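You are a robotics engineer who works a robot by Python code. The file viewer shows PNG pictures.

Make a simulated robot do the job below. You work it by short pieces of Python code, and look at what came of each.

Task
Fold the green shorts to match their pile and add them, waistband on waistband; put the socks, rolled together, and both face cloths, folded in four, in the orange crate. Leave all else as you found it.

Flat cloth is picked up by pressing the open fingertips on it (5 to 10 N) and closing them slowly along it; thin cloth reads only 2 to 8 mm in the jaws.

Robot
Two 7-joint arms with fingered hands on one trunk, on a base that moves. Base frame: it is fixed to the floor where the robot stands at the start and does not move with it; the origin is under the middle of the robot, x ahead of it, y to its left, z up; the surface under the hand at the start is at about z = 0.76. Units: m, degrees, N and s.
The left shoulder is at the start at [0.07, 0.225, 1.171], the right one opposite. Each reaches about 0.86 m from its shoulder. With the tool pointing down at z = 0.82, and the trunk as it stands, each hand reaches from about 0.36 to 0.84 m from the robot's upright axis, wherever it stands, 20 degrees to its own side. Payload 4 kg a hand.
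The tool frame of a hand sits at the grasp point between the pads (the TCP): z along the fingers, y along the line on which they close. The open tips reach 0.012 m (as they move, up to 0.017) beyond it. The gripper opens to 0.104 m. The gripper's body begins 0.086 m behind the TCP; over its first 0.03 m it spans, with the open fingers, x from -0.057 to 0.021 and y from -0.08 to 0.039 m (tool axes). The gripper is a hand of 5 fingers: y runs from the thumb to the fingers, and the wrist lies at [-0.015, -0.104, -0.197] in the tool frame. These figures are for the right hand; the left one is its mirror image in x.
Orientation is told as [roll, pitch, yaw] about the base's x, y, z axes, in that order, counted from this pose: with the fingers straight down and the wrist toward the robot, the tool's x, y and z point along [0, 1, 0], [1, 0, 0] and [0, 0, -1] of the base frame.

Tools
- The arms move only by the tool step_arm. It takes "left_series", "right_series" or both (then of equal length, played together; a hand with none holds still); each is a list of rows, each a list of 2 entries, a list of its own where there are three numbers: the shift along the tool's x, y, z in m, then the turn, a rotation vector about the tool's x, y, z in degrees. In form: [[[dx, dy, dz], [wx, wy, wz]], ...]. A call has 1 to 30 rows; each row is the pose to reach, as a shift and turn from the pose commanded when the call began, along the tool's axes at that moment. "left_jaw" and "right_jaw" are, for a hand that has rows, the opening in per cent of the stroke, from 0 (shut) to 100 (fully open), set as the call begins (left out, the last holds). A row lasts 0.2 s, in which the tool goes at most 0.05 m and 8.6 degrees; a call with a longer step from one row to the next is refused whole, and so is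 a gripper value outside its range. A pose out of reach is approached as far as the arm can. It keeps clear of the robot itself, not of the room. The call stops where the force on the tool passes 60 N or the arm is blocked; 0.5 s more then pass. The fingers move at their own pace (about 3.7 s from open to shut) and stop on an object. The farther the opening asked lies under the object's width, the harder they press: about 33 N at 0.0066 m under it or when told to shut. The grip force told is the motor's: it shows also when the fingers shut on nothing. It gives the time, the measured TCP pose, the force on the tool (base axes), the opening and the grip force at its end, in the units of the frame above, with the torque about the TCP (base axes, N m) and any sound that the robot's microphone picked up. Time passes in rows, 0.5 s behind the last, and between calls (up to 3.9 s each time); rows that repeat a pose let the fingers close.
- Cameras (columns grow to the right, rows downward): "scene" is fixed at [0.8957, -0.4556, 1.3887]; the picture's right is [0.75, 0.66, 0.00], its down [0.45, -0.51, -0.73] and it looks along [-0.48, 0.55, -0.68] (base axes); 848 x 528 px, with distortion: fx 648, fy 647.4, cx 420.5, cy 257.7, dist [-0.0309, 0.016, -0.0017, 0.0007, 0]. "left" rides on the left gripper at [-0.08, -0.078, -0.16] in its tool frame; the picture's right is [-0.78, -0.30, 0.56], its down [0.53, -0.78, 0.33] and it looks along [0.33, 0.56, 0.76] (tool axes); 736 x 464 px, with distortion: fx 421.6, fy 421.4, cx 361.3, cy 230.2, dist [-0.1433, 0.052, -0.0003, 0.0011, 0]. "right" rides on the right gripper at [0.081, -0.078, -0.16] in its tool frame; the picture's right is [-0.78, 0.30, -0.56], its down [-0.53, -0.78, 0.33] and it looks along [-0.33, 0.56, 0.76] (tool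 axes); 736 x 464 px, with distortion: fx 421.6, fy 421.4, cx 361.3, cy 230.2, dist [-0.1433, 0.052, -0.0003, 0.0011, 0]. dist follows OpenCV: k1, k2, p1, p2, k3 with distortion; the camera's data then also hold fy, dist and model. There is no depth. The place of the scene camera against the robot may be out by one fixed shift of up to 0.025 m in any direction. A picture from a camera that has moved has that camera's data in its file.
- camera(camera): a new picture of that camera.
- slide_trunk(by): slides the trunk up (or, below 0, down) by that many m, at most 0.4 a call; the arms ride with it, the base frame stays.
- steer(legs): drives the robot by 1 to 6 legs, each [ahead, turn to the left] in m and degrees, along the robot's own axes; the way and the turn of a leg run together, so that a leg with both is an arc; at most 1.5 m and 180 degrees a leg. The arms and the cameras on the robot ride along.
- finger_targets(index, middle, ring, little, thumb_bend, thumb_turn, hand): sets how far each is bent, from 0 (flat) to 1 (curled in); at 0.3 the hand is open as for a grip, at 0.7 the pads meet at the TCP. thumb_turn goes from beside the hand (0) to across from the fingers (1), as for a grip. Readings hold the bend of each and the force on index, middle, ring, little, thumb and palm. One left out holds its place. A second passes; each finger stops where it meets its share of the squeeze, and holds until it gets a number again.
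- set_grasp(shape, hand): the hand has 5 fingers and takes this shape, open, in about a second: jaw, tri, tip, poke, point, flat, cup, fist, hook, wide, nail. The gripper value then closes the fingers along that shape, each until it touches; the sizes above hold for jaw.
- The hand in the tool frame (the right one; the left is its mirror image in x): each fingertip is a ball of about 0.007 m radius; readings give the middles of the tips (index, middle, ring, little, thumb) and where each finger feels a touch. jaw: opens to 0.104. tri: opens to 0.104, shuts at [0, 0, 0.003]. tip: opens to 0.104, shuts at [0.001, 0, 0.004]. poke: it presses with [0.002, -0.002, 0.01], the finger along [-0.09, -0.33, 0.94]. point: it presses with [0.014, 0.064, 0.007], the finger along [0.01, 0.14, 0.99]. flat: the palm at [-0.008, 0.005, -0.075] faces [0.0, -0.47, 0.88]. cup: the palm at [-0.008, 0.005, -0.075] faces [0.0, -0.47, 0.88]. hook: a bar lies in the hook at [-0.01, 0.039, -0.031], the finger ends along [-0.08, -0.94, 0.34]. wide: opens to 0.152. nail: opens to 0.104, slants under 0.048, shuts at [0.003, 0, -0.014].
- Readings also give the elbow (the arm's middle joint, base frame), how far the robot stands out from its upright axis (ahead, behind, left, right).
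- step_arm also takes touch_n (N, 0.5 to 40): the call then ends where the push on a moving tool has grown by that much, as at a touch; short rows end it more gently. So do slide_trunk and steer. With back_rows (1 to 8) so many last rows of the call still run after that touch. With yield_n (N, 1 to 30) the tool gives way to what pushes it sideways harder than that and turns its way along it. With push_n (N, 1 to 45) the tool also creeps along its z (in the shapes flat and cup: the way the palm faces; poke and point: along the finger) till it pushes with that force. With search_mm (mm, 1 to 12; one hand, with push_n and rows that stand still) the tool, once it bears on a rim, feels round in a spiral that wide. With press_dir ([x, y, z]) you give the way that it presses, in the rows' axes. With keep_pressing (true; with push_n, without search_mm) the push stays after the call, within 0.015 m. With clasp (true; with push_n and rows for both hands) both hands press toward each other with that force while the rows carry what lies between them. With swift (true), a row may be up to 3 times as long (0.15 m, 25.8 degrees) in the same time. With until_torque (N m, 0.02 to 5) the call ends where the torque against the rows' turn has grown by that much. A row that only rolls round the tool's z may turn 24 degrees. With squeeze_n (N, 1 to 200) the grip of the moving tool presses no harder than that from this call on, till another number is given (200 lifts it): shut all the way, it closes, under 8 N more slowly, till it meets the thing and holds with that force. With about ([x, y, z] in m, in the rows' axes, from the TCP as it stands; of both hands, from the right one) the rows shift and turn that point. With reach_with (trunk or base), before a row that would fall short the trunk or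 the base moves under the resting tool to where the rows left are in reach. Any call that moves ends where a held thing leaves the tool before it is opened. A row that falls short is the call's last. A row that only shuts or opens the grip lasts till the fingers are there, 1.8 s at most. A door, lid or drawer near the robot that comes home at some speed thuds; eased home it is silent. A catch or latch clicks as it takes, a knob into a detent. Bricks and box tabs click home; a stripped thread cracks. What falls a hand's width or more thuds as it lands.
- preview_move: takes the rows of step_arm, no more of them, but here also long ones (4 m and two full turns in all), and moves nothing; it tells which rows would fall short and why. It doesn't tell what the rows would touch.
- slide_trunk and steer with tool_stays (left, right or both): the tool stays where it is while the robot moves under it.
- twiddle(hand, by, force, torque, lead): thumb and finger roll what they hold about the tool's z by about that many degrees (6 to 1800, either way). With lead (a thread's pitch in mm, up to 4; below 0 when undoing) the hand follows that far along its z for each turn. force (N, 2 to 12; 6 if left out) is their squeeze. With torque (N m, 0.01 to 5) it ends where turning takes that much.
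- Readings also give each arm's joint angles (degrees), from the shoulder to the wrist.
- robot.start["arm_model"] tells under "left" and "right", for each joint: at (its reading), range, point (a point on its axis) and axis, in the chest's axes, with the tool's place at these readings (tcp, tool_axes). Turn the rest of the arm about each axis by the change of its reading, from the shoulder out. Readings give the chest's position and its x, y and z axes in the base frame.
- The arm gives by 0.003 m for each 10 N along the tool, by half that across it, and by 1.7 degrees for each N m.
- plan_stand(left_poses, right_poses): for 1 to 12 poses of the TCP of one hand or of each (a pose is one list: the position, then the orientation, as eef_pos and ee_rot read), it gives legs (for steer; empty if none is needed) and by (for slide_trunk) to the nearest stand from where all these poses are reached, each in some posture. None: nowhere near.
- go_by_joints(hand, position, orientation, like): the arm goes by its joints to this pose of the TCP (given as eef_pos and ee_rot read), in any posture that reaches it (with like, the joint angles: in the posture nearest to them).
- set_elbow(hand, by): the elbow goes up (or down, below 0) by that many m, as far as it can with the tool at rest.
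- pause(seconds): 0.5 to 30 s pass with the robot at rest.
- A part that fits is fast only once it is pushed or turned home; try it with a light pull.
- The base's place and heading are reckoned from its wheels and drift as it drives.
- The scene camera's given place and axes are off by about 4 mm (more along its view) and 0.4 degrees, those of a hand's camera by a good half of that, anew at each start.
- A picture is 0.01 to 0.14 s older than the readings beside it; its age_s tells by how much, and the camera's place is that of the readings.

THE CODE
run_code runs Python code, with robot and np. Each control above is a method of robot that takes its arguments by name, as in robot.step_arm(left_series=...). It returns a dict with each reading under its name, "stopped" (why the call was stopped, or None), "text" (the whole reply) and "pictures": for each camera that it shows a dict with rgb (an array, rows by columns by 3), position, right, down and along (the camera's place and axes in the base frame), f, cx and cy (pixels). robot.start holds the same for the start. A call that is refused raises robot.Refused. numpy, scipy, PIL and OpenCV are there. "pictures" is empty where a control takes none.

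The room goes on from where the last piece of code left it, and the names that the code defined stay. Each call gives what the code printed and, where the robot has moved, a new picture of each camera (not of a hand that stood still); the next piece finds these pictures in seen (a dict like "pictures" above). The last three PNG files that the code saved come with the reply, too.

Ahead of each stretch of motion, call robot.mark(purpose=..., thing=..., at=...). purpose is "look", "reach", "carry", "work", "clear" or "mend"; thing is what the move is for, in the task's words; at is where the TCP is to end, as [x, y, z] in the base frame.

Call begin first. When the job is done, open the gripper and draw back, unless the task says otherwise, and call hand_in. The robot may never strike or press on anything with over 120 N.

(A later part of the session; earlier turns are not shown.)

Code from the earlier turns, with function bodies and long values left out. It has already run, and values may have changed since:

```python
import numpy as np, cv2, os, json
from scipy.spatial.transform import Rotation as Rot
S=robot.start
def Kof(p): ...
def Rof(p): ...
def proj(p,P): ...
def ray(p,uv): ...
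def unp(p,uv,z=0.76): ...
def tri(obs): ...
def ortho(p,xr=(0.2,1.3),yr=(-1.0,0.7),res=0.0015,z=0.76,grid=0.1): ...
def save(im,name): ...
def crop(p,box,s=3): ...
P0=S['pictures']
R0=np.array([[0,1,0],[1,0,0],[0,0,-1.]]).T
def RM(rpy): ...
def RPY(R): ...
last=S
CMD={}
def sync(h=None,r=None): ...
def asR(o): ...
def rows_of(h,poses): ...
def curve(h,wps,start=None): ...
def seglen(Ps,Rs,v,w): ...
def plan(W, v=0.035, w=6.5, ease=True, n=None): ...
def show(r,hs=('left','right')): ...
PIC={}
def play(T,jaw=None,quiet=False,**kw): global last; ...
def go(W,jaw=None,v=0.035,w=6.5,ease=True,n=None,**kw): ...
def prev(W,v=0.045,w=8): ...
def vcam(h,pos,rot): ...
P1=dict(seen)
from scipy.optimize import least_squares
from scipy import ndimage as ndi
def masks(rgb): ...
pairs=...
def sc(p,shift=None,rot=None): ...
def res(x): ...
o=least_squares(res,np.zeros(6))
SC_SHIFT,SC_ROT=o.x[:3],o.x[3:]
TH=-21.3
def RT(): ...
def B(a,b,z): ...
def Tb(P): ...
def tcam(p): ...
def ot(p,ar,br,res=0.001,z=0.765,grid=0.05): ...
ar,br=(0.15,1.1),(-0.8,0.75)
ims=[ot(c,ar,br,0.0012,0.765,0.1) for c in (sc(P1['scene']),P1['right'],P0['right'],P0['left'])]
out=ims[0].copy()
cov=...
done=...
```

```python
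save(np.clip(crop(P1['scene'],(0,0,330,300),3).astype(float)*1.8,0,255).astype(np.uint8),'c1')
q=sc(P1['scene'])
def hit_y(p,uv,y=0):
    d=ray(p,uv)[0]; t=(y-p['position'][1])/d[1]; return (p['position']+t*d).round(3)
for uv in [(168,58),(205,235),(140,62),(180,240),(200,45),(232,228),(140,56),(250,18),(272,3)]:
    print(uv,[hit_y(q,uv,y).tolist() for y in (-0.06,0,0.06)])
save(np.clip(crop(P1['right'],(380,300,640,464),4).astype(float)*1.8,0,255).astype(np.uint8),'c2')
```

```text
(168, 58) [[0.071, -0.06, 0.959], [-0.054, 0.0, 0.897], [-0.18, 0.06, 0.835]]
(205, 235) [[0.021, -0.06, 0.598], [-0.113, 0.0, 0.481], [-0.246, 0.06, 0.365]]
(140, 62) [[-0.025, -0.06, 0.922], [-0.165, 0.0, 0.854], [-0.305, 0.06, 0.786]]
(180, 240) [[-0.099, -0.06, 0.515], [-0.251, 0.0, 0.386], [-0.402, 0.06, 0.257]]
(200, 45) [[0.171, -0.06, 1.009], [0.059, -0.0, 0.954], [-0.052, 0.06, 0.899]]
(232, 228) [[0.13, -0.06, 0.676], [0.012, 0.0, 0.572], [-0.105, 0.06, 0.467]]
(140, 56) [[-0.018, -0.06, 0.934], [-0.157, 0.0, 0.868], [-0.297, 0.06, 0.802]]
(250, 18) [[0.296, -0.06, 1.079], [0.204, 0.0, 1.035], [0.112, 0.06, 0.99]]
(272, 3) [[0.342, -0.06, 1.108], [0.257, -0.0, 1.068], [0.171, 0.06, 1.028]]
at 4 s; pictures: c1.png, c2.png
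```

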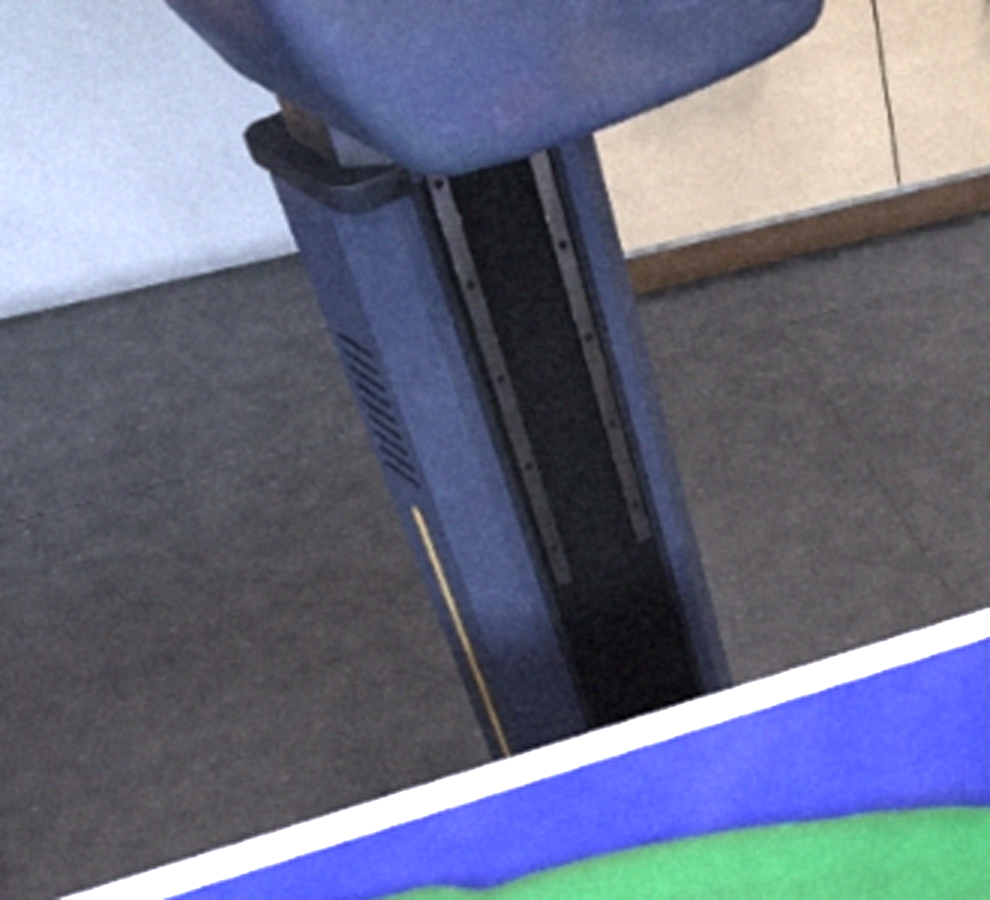

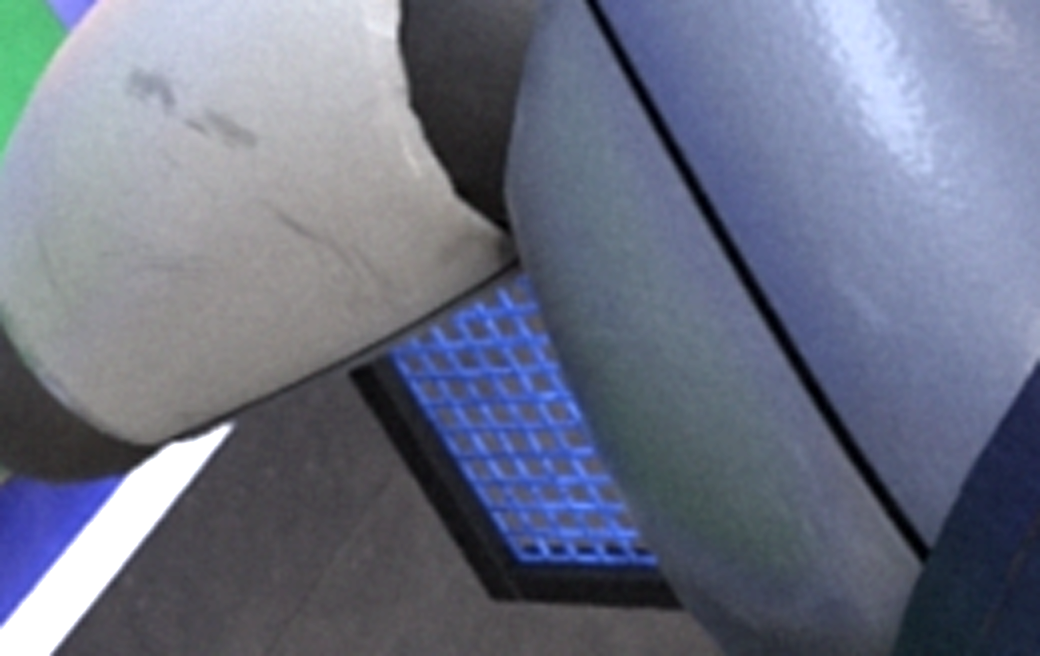

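```python
AM=S['arm_model']
def rod(ax,t):
    K=np.array([[0,-ax[2],ax[1]],[ax[2],0,-ax[0]],[-ax[1],ax[0],0]]); return np.eye(3)+np.sin(t)*K+(1-np.cos(t))*K@K
ARM={h:dict(q0=np.radians(AM[h]['at']),lim=np.radians(AM[h]['range']),pt=np.array(AM[h]['point']),ax=np.array(AM[h]['axis'])/np.linalg.norm(AM[h]['axis'],axis=1,keepdims=True),tcp=np.array(AM[h]['tcp']),R=np.array(AM[h]['tool_axes']).T) for h in AM}
def fk(h,q):
    A=ARM[h]; R=np.eye(3); t=np.zeros(3); ps=[];axs=[]
    for i in range(7):
        ps.append(R@A['pt'][i]+t); axs.append(R@A['ax'][i])
        Ri=rod(A['ax'][i],q[i]-A['q0'][i]); t=t+R@(A['pt'][i]-Ri@A['pt'][i]); R=R@Ri
    return R@A['tcp']+t,R@A['R'],np.array(ps),np.array(axs)
def ik(h,p,R,q=None,it=60,margin=3):
    A=ARM[h]; q=np.array(A['q0'] if q is None else q); lo=A['lim'][:,0]+np.radians(margin); hi=A['lim'][:,1]-np.radians(margin); mid=(lo+hi)/2
    for k in range(it):
        t,Rr,ps,ax=fk(h,q); e=np.r_[p-t,0.2*Rot.from_matrix(R@Rr.T).as_rotvec()]
        if k>12 and np.linalg.norm(e)<3e-4: break
        J=np.vstack([np.cross(ax,t-ps).T,0.2*ax.T]); fr=np.ones(7)
        for _ in range(3):
            Jf=J*fr; Ji=Jf.T@np.linalg.inv(Jf@Jf.T+1e-4*np.eye(6)); dq=Ji@e
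            if k<12: u=(q-mid)/((hi-lo)/2); dq+=fr*((np.eye(7)-Ji@Jf)@(-0.15*u**5))
            b=((q<=lo+1e-6)&(dq<0))|((q>=hi-1e-6)&(dq>0))
            if not b.any(): break
            fr[b]=0
        q=np.clip(q+dq*min(1,0.4/max(1e-9,abs(dq).max())),lo,hi)
    t,Rr,ps,ax=fk(h,q); e=np.r_[p-t,0.2*Rot.from_matrix(R@Rr.T).as_rotvec()]
    return q,np.linalg.norm(e),ps[3]
def Rz(d): return Rot.from_euler('z',d,degrees=True).as_matrix()
def TR(yaw,pitch=0,roll=0): # table-frame tool orientation; pitch>0: fingers point ahead
    return Rz(yaw)@Rot.from_euler('xy',[roll,-pitch],degrees=True).as_matrix()@R0
def reach(h,stand,p,R,q=None): # stand=(a,b,heading,dz) in the table frame
    Z=Rz(stand[2]); pp=Z.T@(np.array(p)-[stand[0],stand[1],1.1705+stand[3]])
    q,e,el=ik(h,pp,Z.T@R,q); return q,e,Z@el+[stand[0],stand[1],1.1705+stand[3]]
def study(stands,items):
    for st in stands:
        s=''
        for h,p,R in items:
            q,e,el=reach(h,st,p,R); s+=' %s:%3.0f'%(h[0],e*1000)
        print(st,s)
print(fk('right',np.radians(last['right_joint angles']))[0]+[0,0,1.1705] if 'right_joint angles' in last else None)
items=[('left',(0.80,0.14,0.772),TR(0)),('right',(0.915,-0.27,0.772),TR(0)),('left',(0.43,0.13,0.79),TR(0,10)),('right',(0.345,-0.29,0.79),TR(0,10)),('right',(0.345,-0.29,0.79),TR(0,0))]
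study([(a,b,hd,dz) for a in (0.06,0.10,0.13) for b,hd in ((-0.05,0),(-0.03,10)) for dz in (0,-0.1)],items)
```

```text
[ 0.3597 -0.5401  1.121 ]
(0.06, -0.05, 0, 0)  l:  0 r: 91 l:  0 r: 28 r: 34
(0.06, -0.05, 0, -0.1)  l:  0 r: 55 l: 50 r: 98 r: 86
(0.06, -0.03, 10, 0)  l:  0 r: 46 l:  0 r: 28 r: 39
(0.06, -0.03, 10, -0.1)  l:  0 r: 79 l: 14 r: 90 r: 92
(0.1, -0.05, 0, 0)  l:  0 r: 39 l: 11 r: 35 r: 50
(0.1, -0.05, 0, -0.1)  l:  0 r:  6 l: 79 r:105 r:108
(0.1, -0.03, 10, 0)  l:  0 r:  0 l:  0 r: 29 r: 46
(0.1, -0.03, 10, -0.1)  l:  0 r:  0 l: 43 r: 90 r:102
(0.13, -0.05, 0, 0)  l:  0 r:  1 l: 24 r: 36 r: 55
(0.13, -0.05, 0, -0.1)  l:  0 r:  0 l: 97 r:104 r:118
(0.13, -0.03, 10, 0)  l:  0 r:  0 l:  1 r: 32 r: 46
(0.13, -0.03, 10, -0.1)  l:  0 r:  0 l: 63 r: 87 r:102
at 4 s; pictures: none, as the robot has not moved
```

```python
items=[('left',(0.43,0.13,0.79),TR(0,0)),('right',(0.345,-0.29,0.79),TR(0,0)),('right',(0.345,-0.29,0.79),TR(20,0)),('right',(0.345,-0.29,0.79),TR(0,15)),('right',(0.63,-0.28,1.03),TR(0,0)),('left',(0.62,0.14,0.95),TR(0,0))]
study([(a,b,hd,dz) for a in (0.0,0.10) for b,hd in ((-0.03,10),(-0.04,0)) for dz in (0,0.1,0.2)],items)
print('cross fold')
items=[('left',(0.37,-0.115,0.772),TR(90)),('left',(0.37,-0.115,0.772),TR(65)),('right',(0.585,-0.115,0.772),TR(90)),('left',(0.35,-0.40,1.08),TR(0)),('right',(0.35,-0.62,1.08),TR(0)),('left',(0.58,-0.41,0.82),TR(0)),('right',(0.58,-0.62,0.82),TR(0))]
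study([(a,b,hd,dz) for a in (0.0,) for b in (-0.05,-0.25,-0.4) for hd in (-30,0,30) for dz in (0.05,0.2)],items)
```

```text
(0.0, -0.03, 10, 0)  l:  0 r: 15 r:  0 r:  9 r:  0 l:  0
(0.0, -0.03, 10, 0.1)  l:  0 r:  0 r:  0 r:  0 r:  0 l:  0
(0.0, -0.03, 10, 0.2)  l:  0 r:  0 r:  0 r:  0 r:  0 l:  0
(0.0, -0.04, 0, 0)  l:  0 r:  0 r:  0 r:  0 r:  0 l:  0
(0.0, -0.04, 0, 0.1)  l:  0 r:  0 r:  0 r:  0 r:  0 l:  0
(0.0, -0.04, 0, 0.2)  l:  0 r:  0 r:  0 r:  0 r:  0 l:  0
(0.1, -0.03, 10, 0)  l:  0 r: 46 r: 30 r: 19 r:  0 l:  0
(0.1, -0.03, 10, 0.1)  l:  0 r:  0 r:  0 r:  0 r:  0 l:  0
(0.1, -0.03, 10, 0.2)  l:  0 r:  0 r:  0 r:  0 r:  0 l:  0
(0.1, -0.04, 0, 0)  l:  8 r: 47 r: 31 r: 24 r:  0 l:  0
(0.1, -0.04, 0, 0.1)  l:  0 r:  0 r:  0 r:  0 r:  0 l:  0
(0.1, -0.04, 0, 0.2)  l:  0 r:  0 r:  0 r:  0 r:  0 l:  0
cross fold
(0.0, -0.05, -30, 0.05)  l: 80 l: 40 r: 52 l:  0 r:  0 l:  0 r: 37
(0.0, -0.05, -30, 0.2)  l:  0 l:  0 r: 98 l:  0 r:  0 l: 55 r:118
(0.0, -0.05, 0, 0.05)  l: 28 l:  0 r:  0 l:205 r:  0 l:216 r:  0
(0.0, -0.05, 0, 0.2)  l:  9 l:  0 r: 33 l:189 r:  0 l:219 r:  5
(0.0, -0.05, 30, 0.05)  l: 81 l: 80 r:  0 l:402 r:  0 l:502 r:  0
(0.0, -0.05, 30, 0.2)  l:166 l:126 r:  0 l:330 r:  0 l:498 r:  0
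(0.0, -0.25, -30, 0.05)  l: 39 l:  9 r:193 l:  0 r:  0 l:  0 r:  0
(0.0, -0.25, -30, 0.2)  l:  0 l:  0 r:212 l:  0 r:  0 l:  0 r: 47
(0.0, -0.25, 0, 0.05)  l: 24 l:  0 r:  0 l:  0 r:  5 l:  0 r:  0
(0.0, -0.25, 0, 0.2)  l:  0 l:  0 r: 87 l:  0 r:  0 l: 28 r:  0
(0.0, -0.25, 30, 0.05)  l:  0 l:  0 r:  0 l:105 r:  6 l:276 r:  0
(0.0, -0.25, 30, 0.2)  l:  0 l:  0 r:  0 l:115 r:  0 l:256 r:  0
(0.0, -0.4, -30, 0.05)  l:  0 l:  0 r:333 l: 54 r:  0 l:  0 r:  0
(0.0, -0.4, -30, 0.2)  l:  0 l:  0 r:341 l: 48 r:  0 l:  0 r:  0
(0.0, -0.4, 0, 0.05)  l:  0 l:  0 r: 75 l:  0 r: 45 l:  0 r:  0
(0.0, -0.4, 0, 0.2)  l:  0 l:  0 r:123 l:  0 r: 42 l:  0 r:  0
(0.0, -0.4, 30, 0.05)  l:  0 l:  0 r:  0 l:  0 r: 91 l: 74 r:  0
(0.0, -0.4, 30, 0.2)  l:  0 l:  0 r: 55 l:  0 r: 84 l: 98 r:  0
at 4 s; pictures: none, as the robot has not moved
```

```python
HM=np.zeros((464,736),np.uint8)
cv2.fillPoly(HM,[np.array([(283,435),(315,388),(372,352),(395,300),(440,268),(478,255),(420,250),(385,230),(360,205),(385,178),(455,160),(480,143),(540,165),(600,205),(700,305),(735,308),(735,463),(580,463),(520,390),(505,372),(400,425),(350,448),(310,463)])],255)
HMASK={'right':HM,'left':np.ascontiguousarray(np.roll(HM[:,::-1],-13,axis=1))}
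HMASK['left'][:,-13:]=0
def vis(h,pos,R,ar=(0.1,1.1),br=(-0.8,0.75),res=0.004,z=0.78): # table-frame pose
    c=vcam(h,pos,R); c['rgb']=np.repeat((255-HMASK[h])[...,None],3,2)
    return ortho(c,ar,br,res,z,0)[...,0]>128
MAP=out.copy()
def visplot(items):
    ims=[]
    for h,pos,R in items:
        m=vis(h,pos,R,(0.15,1.1),(-0.8,0.75),0.003); b=cv2.resize(MAP,(m.shape[1],m.shape[0]),interpolation=cv2.INTER_AREA).copy(); b[~m]=b[~m]//4; ims.append(b)
    while len(ims)%2: ims.append(ims[0]*0)
    return np.vstack([np.hstack(ims[i:i+2]) for i in range(0,len(ims),2)])
def ride(st,h): p,R=CMD[h]; return (h,Rz(st[2])@p+[st[0],st[1],0],Rz(st[2])@R)
save(visplot([ride((0,0,-10),'right'),ride((0,0,-20),'right'),ride((0,0,-30),'right'),ride((0,0,-45),'right'),ride((0.11,-0.11,-20),'right'),ride((0.11,-0.11,10),'right')]),'v')
```

```text
at 4 s; pictures: v.png
```

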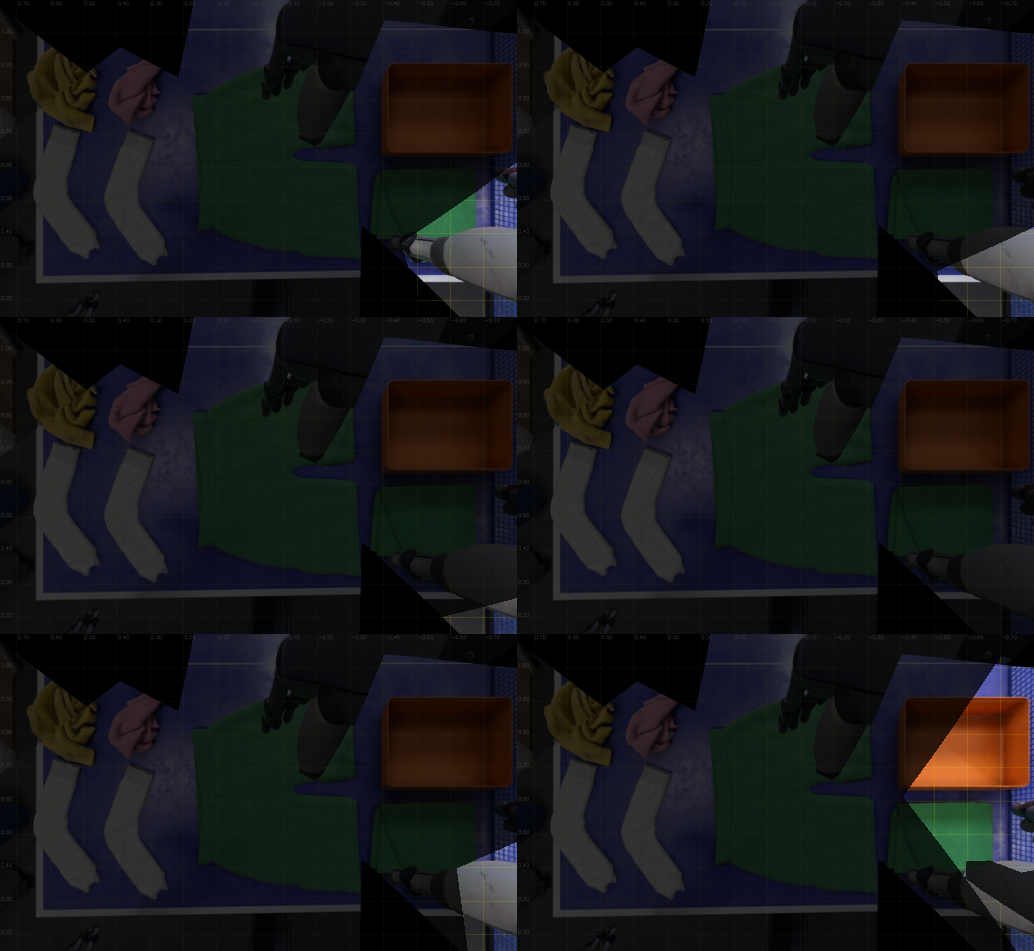

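```python
def ride2(st,h,p,rpy): return (h,Rz(st[2])@np.array(p)+[st[0],st[1],0],Rz(st[2])@RM(rpy))
it=[]
for p,rp in (([0.48,-0.22,1.08],[0,0,0]),([0.45,-0.25,1.08],[0,0,15])):
    for st in ((0,0,-45),(0.055,-0.055,-45),(0.11,-0.11,-45),(0.11,-0.11,-25)): it.append(ride2(st,'right',p,rp))
save(visplot(it),'v')
```

```text
at 4 s; pictures: v.png
```

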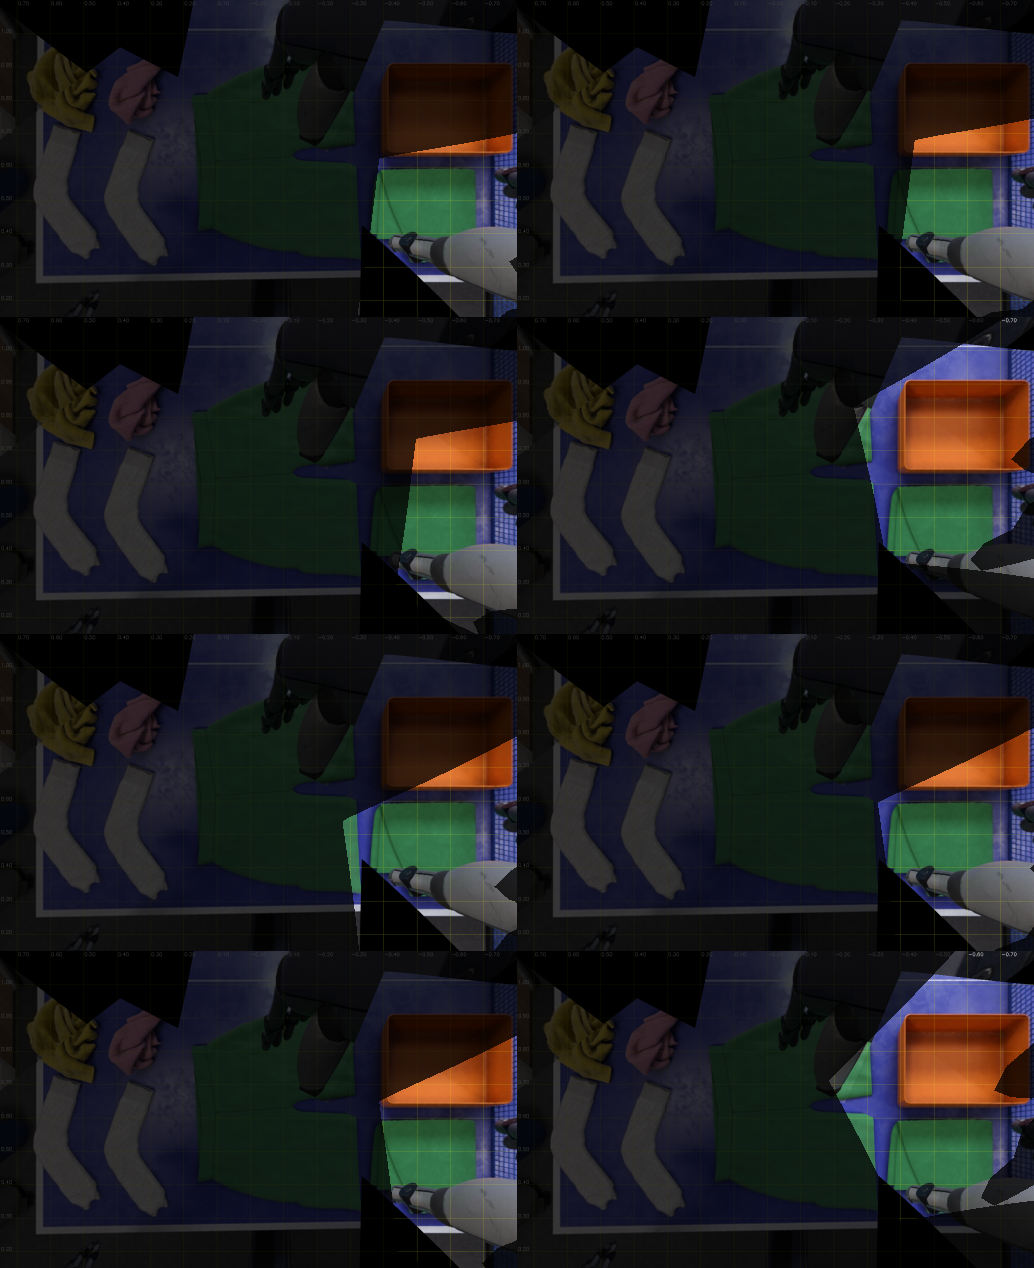

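```python
def tips(r,h): return np.array(r[h+'_eef_pos'])+np.array(r[h+'_fingertips'])@RM(r[h+'_ee_rot']).T
def overlay(p,pts,box,s=5,gain=1.4):
    im=np.clip(crop(p,box,s).astype(float)*gain,0,255).astype(np.uint8)
    for u,v in proj(p,pts): cv2.circle(im,(int((u-box[0]+0.5)*s),int((v-box[1]+0.5)*s)),4,(255,0,0),-1)
    return im
q=sc(P0['scene'])
save(np.hstack([overlay(q,tips(S,'left'),(410,40,540,160)),overlay(q,tips(S,'right'),(200,290,330,410))]),'c1')
save(np.hstack([ot(P0['left'],(0.2,1.0),(0.1,0.7),0.001),ot(sc(P1['scene']),(0.2,1.0),(0.1,0.7),0.001)]),'c2')
```

```text
at 4 s; pictures: c1.png, c2.png
```

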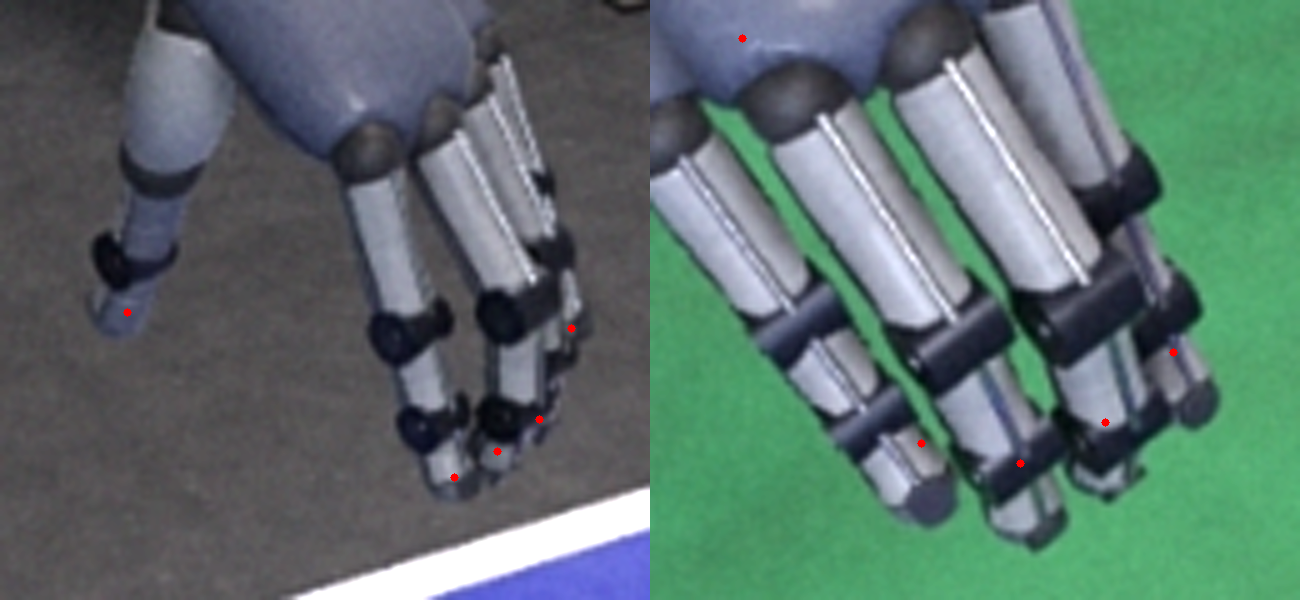

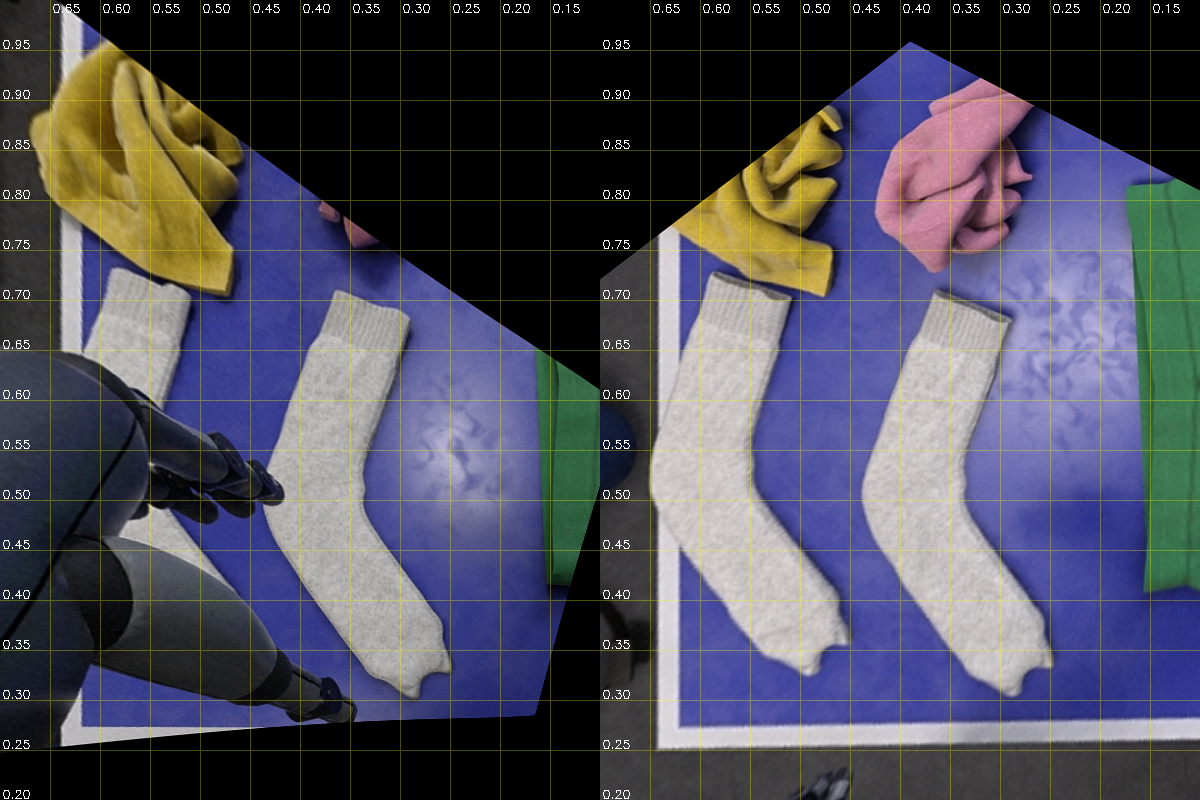

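```python
def edgepts(p,A,Bp,n=25,w=7):
    # white-to-blue edge near the picture line A-B (uses the red channel)
    A,Bp=np.array(A,float),np.array(Bp,float); d=(Bp-A)/np.linalg.norm(Bp-A); nn=np.array([-d[1],d[0]]); g=p['rgb'][...,0].astype(float); o=[]
    for t in np.linspace(0,1,n):
        c=A+t*(Bp-A); s=np.arange(-w,w+.01,0.25); pts=c+np.outer(s,nn); v=ndi.gaussian_filter1d(ndi.map_coordinates(g,[pts[:,1],pts[:,0]],order=1),3)
        i=np.argmax(abs(np.gradient(v))); o.append(pts[i])
    return np.array(o)
near=edgepts(P1['scene'],(8,315),(585,130),w=4); left=edgepts(P1['scene'],(765,247),(830,311),8,w=4); left=np.vstack([edgepts(P1['scene'],(603,133),(655,173),8,w=4),left])
print(Tb(unp(sc(P1['scene']),near,0.76))[::4,:2].T, Tb(unp(sc(P1['scene']),left,0.76))[::2,:2].T)
ln=edgepts(P0['left'],(212,449),(330,461),8,w=4); print('left cam near',Tb(unp(P0['left'],ln,0.76))[:,:2].T)
rn=edgepts(P1['right'],(378,461),(420,412),8,w=3); print('right cam near',Tb(unp(P1['right'],rn,0.76))[:,:2].T)
for c,uv in ((P0['right'],[(348,0),(455,144)]),(P1['right'],[(0,18),(190,0)])): print('centre',Tb(unp(c,uv,0.76))[:,:2].tolist())
```

```text
[[ 0.2836  0.2819  0.2795  0.2768  0.2743  0.2708  0.2673]
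 [-0.3233 -0.204  -0.0737  0.0695  0.2278  0.4051  0.6052]] [[0.2881 0.3285 0.367  0.4039 0.6299 0.6676 0.7074 0.7403]
 [0.6273 0.6272 0.6271 0.627  0.6481 0.6452 0.6265 0.6267]]
left cam near [[0.273  0.2731 0.2728 0.2727 0.2726 0.2724 0.2706 0.2715]
 [0.6124 0.584  0.5576 0.5331 0.5101 0.4885 0.4684 0.4492]]
right cam near [[ 0.2733  0.2732  0.2731  0.2733  0.2731  0.2729  0.2731  0.2694]
 [-0.5067 -0.5202 -0.5341 -0.5483 -0.5629 -0.5779 -0.5933 -0.6102]]
centre [[1.0210126547448999, 0.18922163968483546], [1.0152287943547174, -0.05986063012224452]]
centre [[1.017639089491223, -0.3929209410298509], [1.01745391782476, -0.6593808948696912]]
at 4 s; pictures: none, as the robot has not moved
```

```python
tl,tr=tips(S,'left'),tips(S,'right')
T3=[(tl[4],(433.9,101.9)),(tl[0],(500.5,135.1)),(tr[3],(255.1,388.5)),(tr[2],(274.7,392.5)),(tr[1],(290.5,383.5)),(tr[0],(307.5,369.1))]
zs=[0.766,0.766,0.766,0.766,0.77,0.77,0.772,0.77,0.765]
def res(x):
    q=sc(P1['scene'],x[:3],x[3:]); e=[(unp(c,uv,z)-unp(q,s,z))[0,:2]/0.005 for (s,c,uv),z in zip(pairs,zs)]
    e2=[(proj(q,X)[0]-uv)/2.0 for X,uv in T3]
    e3=(Tb(unp(q,near[::3],0.76))[:,0]-0.273)/0.002; e4=(Tb(unp(q,left[:8:2],0.76))[:,1]-0.6215)/0.003
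    return np.r_[np.ravel(e),np.ravel(e2),e3,e4,x[:3]/0.02,x[3:]/0.007]
o=least_squares(res,np.zeros(6),loss='soft_l1'); SC_SHIFT,SC_ROT=o.x[:3],o.x[3:]; print(o.x,o.fun.round(1))
pose=([0.48,-0.24,1.05],[0,0,8])
r=prev({'right':[pose]})
if 'every row is in reach' in r['text']:
    robot.mark(purpose='reach',thing='green shorts',at=pose[0])
    r=go({'right':[pose]}); print(r['right_joint angles'],r['right_elbow']); P2=dict(r['pictures'])
    save(ot(P2['right'],(0.3,1.1),(-0.6,0.3),0.001,0.77),'o1')
```

```text
[ 0.0072  0.0035 -0.0078 -0.0112 -0.0012  0.0013] [ 0.7  0.3  0.6  0.2 -1.4  0.7 -0.9  0.3  0.5 -0.8  0.6  0.8  0.6 -0.   1.9 -0.5 -0.4 -1.3  0.2  0.3  0.1  0.4 -0.2  0.   0.  -0.4  0.6 -0.3 -1.1
 -0.2 -0.2  0.1  0.1  0.2 -0.1 -0.1  0.1  0.  -0.1  0.1  0.1  0.1  0.1  0.4  0.2 -0.4 -1.6 -0.2  0.2]
every row is in reach
right fingertips at the last pose, as now bent (base frame): [[0.536, -0.226, 1.047], [0.54, -0.243, 1.046], [0.542, -0.259, 1.05], [0.542, -0.275, 1.069], [0.421, -0.248, 1.048]]
right pos [ 0.4804 -0.2391  1.0499] rot [-0.1, -0.1, 8.0] F [-0.7, -0.7, 0.8] gap 0.1037 gf 0.1 ff [0.0, 0.0, 0.0, 0.0, 0.0, 0.0]
t 7.1 stopped None
[-26.6, 126.8, 30.1, 127.3, 81.2, -46.1, 61.6] [0.178, -0.483, 1.347]
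Traceback (most recent call last):
  File "code16", line 16, in <module>
    save(ot(P2['right'],(0.3,1.1),(-0.6,0.3),0.001,0.77),'o1')
            ~~^^^^^^^^^
KeyError: 'right'
at 7 s; pictures: scene, right
```

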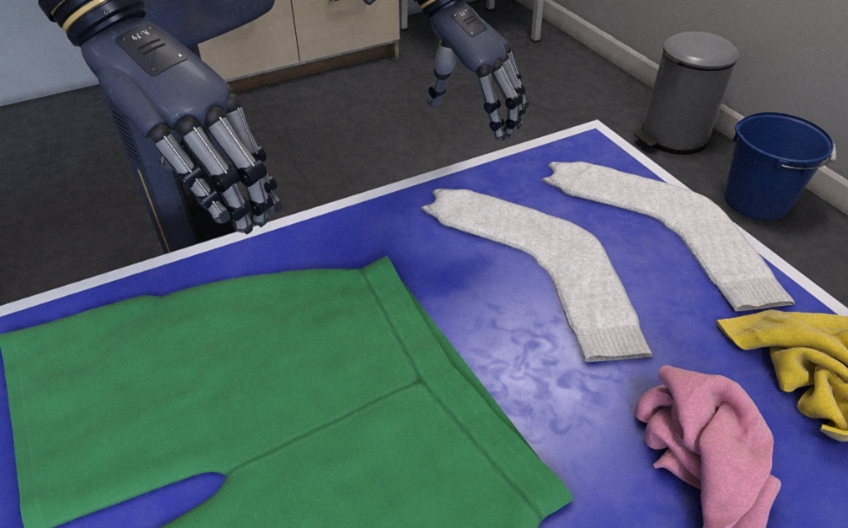

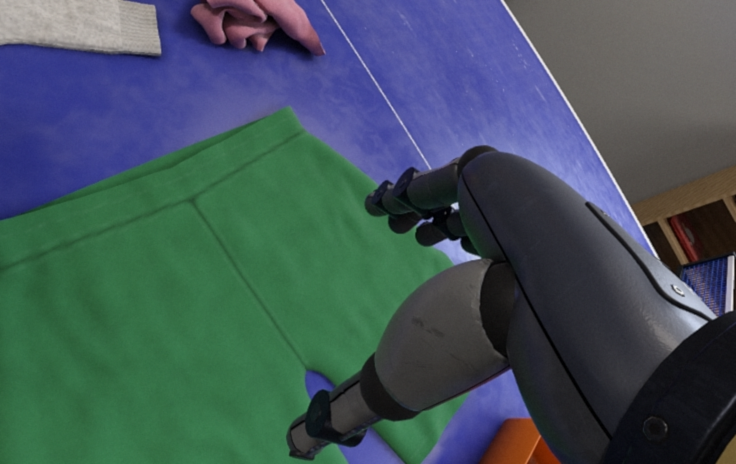

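```python
P2=dict(seen)
def cam(c):
    r=robot.camera(camera=c); p=r['pictures'][c]; PIC[c]=p; return p
def stand(r=None):
    x,y,h=(r or last)['robot x, y, heading']; t=Tb([x,y,0]); return (round(t[0],4),round(t[1],4),round(h-TH,2),round((r or last)['chest position'][2]-1.1705,3))
def drive(legs,**kw):
    global last
    t0=last['time_s']; last=robot.steer(legs=legs,**kw); sync(); print('stand',stand(),'dt',round(last['time_s']-t0,1),'stopped',last['stopped']); return last
def trunk(by,**kw):
    global last
    last=robot.slide_trunk(by=by,**kw); sync(); print('stand',stand(),'stopped',last['stopped']); return last
robot.mark(purpose='reach',thing='green shorts',at=B(0.915,-0.27,0.78).round(3).tolist())
r=drive([[0,-66]]); print(r['text'])
P3={'right':cam('right'),'left':cam('left')}
save(ot(P3['right'],(0.15,0.75),(-0.8,-0.25),0.0006,0.785),'o1')
```

```text
stand (np.float64(0.0002), np.float64(0.0024), -44.6, 0.0) dt 3.4 stopped None
time_s: 10.5
left_eef_pos: [0.3238, -0.345, 0.9211]
left_ee_rot: [-0.1, 0.1, -65.7]
left_ft_force: [0.8, -1.1, -0.9]
left_wrist_torque: [0.24, 0.25, -0.04]
left_finger_gap: 0.1037
left_finger_force: 0.0
left_shape: jaw
left_bend: [0.3, 0.3, 0.3, 0.3, 0.3, 0.97]
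left_finger forces: [0.0, 0.0, 0.0, 0.0, 0.0, 0.0]
left_fingertips: [[-0.0057, 0.058, 0.0034], [0.0118, 0.0588, 0.0033], [0.0281, 0.0602, 0.0004], [0.0431, 0.0575, -0.0191], [-0.0003, -0.0592, 0.0022]]
left_joint angles: [44.8, 43.7, -51.8, 134.6, 32.7, -100.3, 64.8]
left_elbow: [0.507, -0.049, 1.002]
right_eef_pos: [-0.0196, -0.536, 1.0501]
right_ee_rot: [0.0, -0.2, -57.7]
right_ft_force: [-0.8, -2.5, 0.4]
right_wrist_torque: [0.39, -0.08, 0.21]
right_finger_gap: 0.1037
right_finger_force: 0.0
right_shape: jaw
right_bend: [0.3, 0.3, 0.3, 0.3, 0.3, 0.97]
right_finger forces: [0.1, 0.0, 0.0, 0.0, 0.0, 0.0]
right_fingertips: [[0.006, 0.0579, 0.0031], [-0.011, 0.0594, 0.0048], [-0.028, 0.0589, -0.0003], [-0.0429, 0.0569, -0.019], [-0.0002, -0.0593, 0.0017]]
right_joint angles: [-26.5, 126.6, 29.9, 127.4, 81.1, -46.2, 61.8]
right_elbow: [-0.368, -0.361, 1.3461]
trunk travel left (down, up): [-0.666, 0.274]
robot x, y, heading: [0.0011, 0.0022, -65.9]
stands out: [0.56, 0.27, 0.52, 0.56]
chest position: [0.0004, 0.0, 1.1705]
chest axes: [[0.4133, -0.9106, -0.0001], [0.9106, 0.4133, -0.0003], [0.0003, 0.0, 1.0]]
at 10 s; pictures: scene, right, left, o1.png
```

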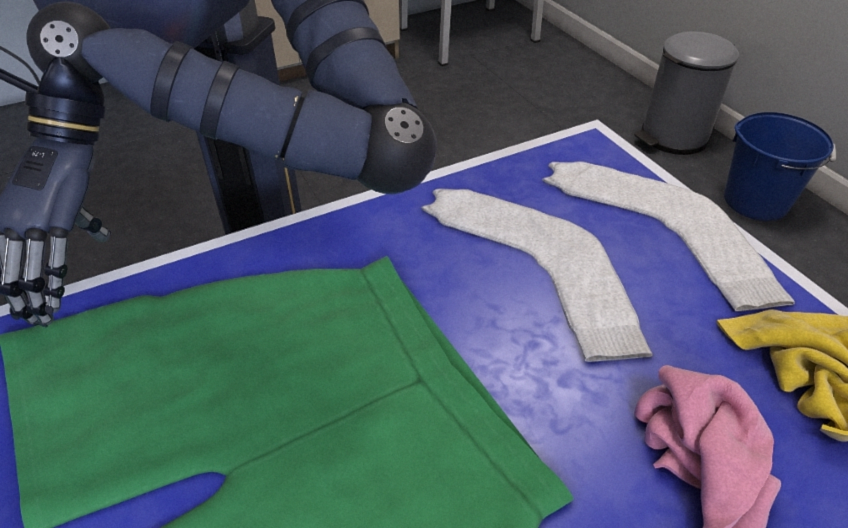

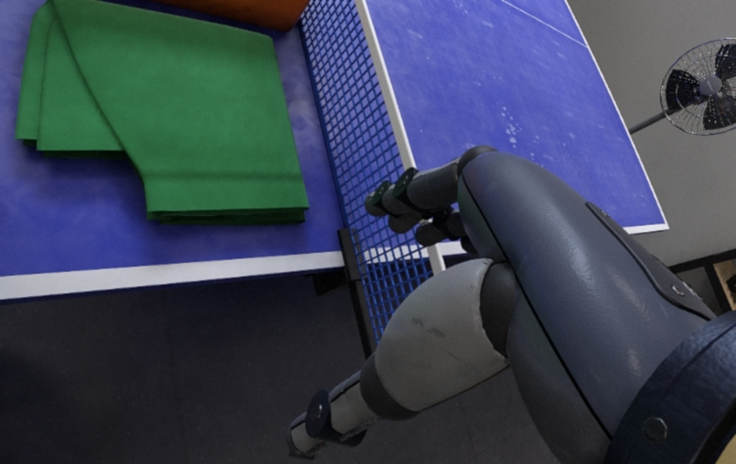

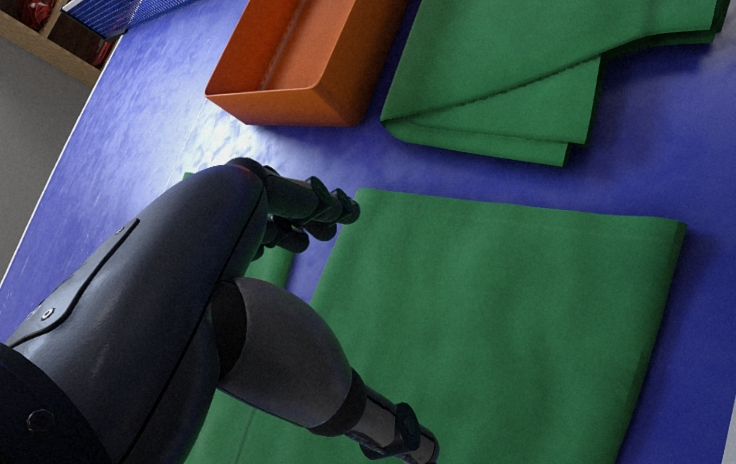

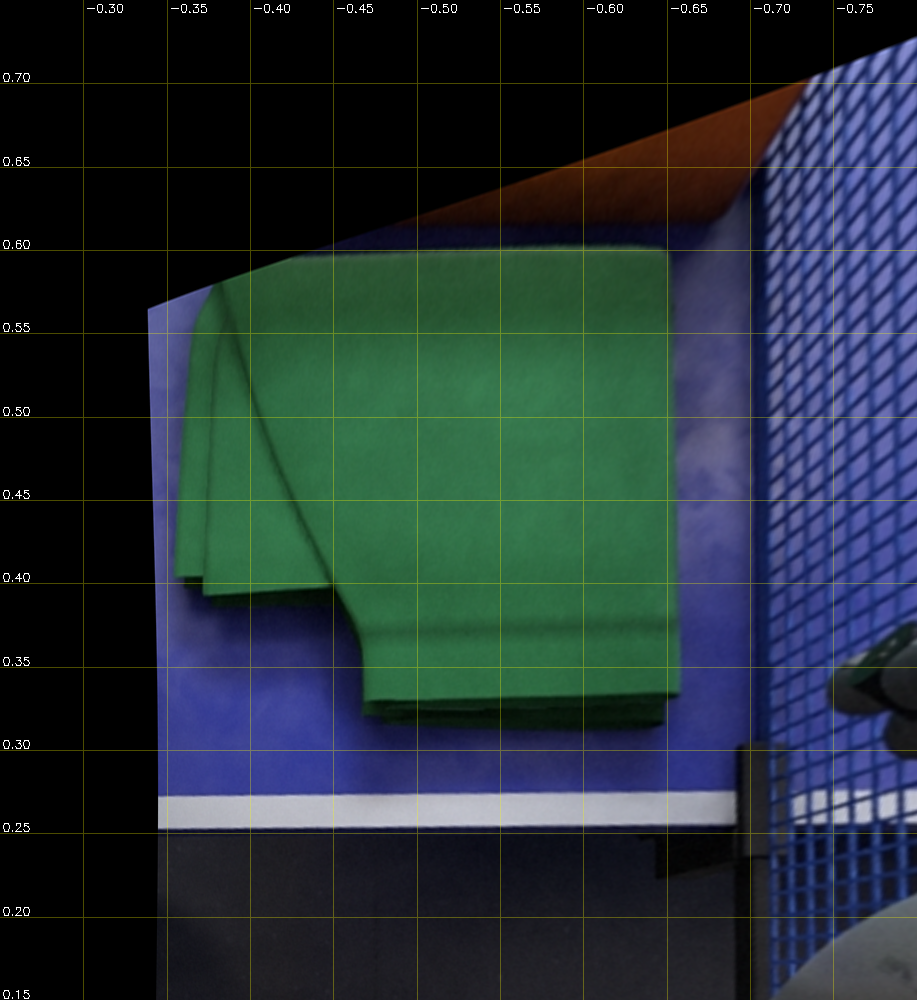

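```python
g=lambda im,k=1.6: np.clip(255*(im/255.)**(1/k),0,255).astype(np.uint8)
save(g(crop(P3['right'],(0,0,340,260),3)),'c1')
save(g(crop(P3['left'],(360,0,736,200),3)),'c2')
print('rim near-left',[Tb(tri([(P1['right'],(165,261)),(P3['left'],(317,87))])[0])], 'rim far-left',Tb(tri([(P1['right'],(66,86)),(P3['left'],(207,93))])[0]))
print('hem corner upper',[ (Tb(x),e) for x,e in [tri([(P1['right'],(262,463)),(P3['left'],(586,145)),(P3['right'],(37,149))])]])
print('hem corner lower',[ (Tb(x),e) for x,e in [tri([(P1['right'],(243,463)),(P3['left'],(564,166)),(P3['right'],(16,137))])]])
print('waist corner',[ (Tb(x),e) for x,e in [tri([(P3['left'],(711,31)),(P3['right'],(147,211))])]])
print('far right',[ (Tb(x),e) for x,e in [tri([(P1['right'],(336,218)),(P3['right'],(272,37))])]])
print('shorts near hem inner',[ (Tb(x),e) for x,e in [tri([(P1['right'],(107,340)),(P3['left'],(360,187)),(sc(P1['scene']),(23,526))])]])
print('shorts near hem outer',Tb(unp(P3['left'],(686,222),0.77)))
print('table edge',Tb(unp(P3['right'],edgepts(P3['right'],(5,277),(335,252),8,4),0.76))[:,:2].T)
```

```text
rim near-left [array([ 0.6383, -0.3909,  0.836 ])] rim far-left [ 0.8572 -0.3931  0.8375]
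hem corner upper [(array([ 0.3923, -0.3724,  0.7819]), [0.004, 0.0047, 0.0029])]
hem corner lower [(array([ 0.4057, -0.3556,  0.778 ]), [0.0047, 0.0052, 0.0033])]
waist corner [(array([ 0.3275, -0.467 ,  0.7836]), [0.003, 0.003])]
far right [(array([ 0.5867, -0.6449,  0.7981]), [0.0003, 0.0003])]
shorts near hem inner [(array([ 0.597 , -0.3142,  0.7717]), [0.0046, 0.0044, 0.0036])]
shorts near hem outer [[ 0.3172 -0.3237  0.77  ]]
table edge [[ 0.2791  0.2795  0.2797  0.2802  0.2807  0.2811  0.2816  0.2823]
 [-0.3455 -0.3821 -0.4226 -0.4669 -0.5156 -0.5695 -0.63   -0.6993]]
at 10 s; pictures: c1.png, c2.png
```

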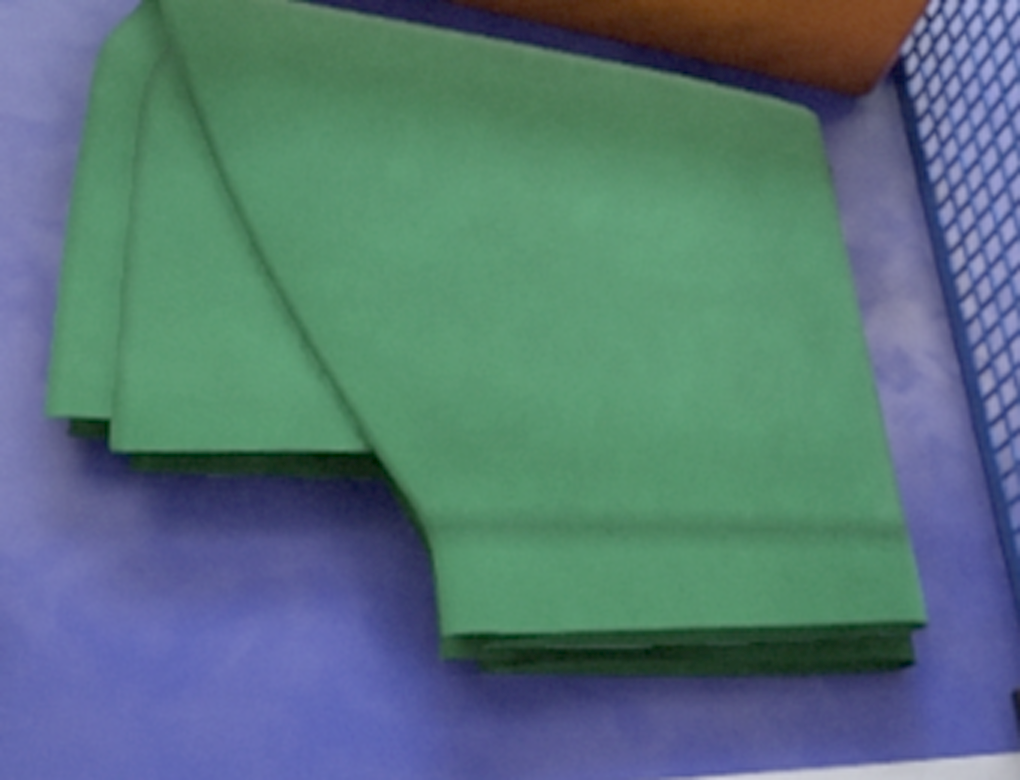

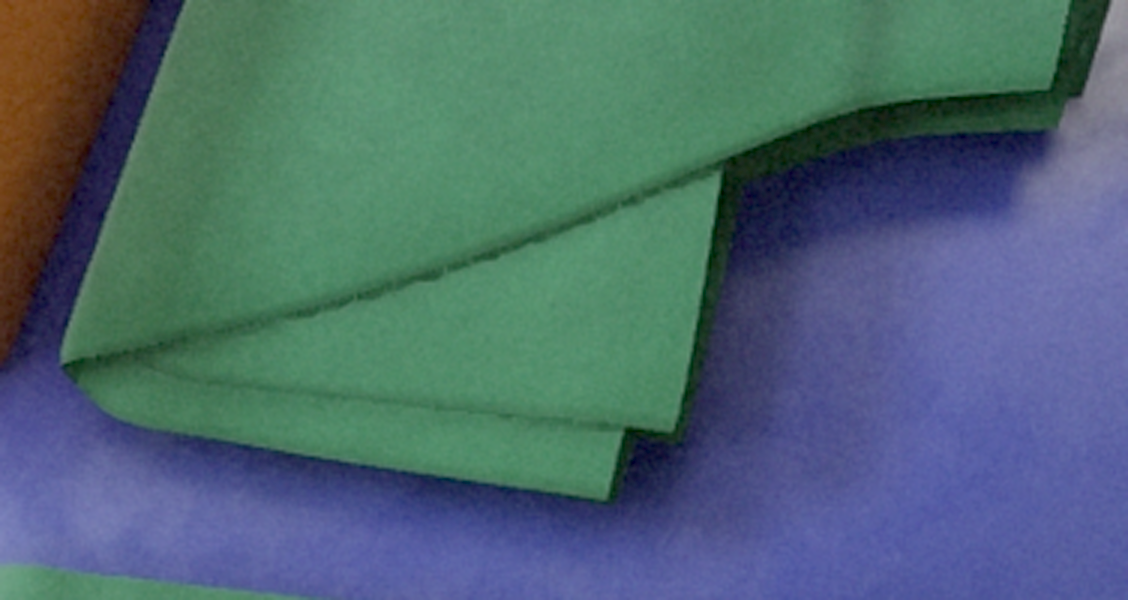

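```python
r=drive([[0.18,-12],[0,69.5]])
print(r['stands out'],r['left_eef_pos'],r['right_eef_pos'])
```

```text
stand (np.float64(0.118), np.float64(-0.1419), 11.1, 0.0) dt 4.6 stopped None
[0.56, 0.27, 0.52, 0.56] [0.5269, -0.103, 0.9213] [0.4899, -0.4949, 1.0494]
at 15 s; pictures: scene, right, left
```

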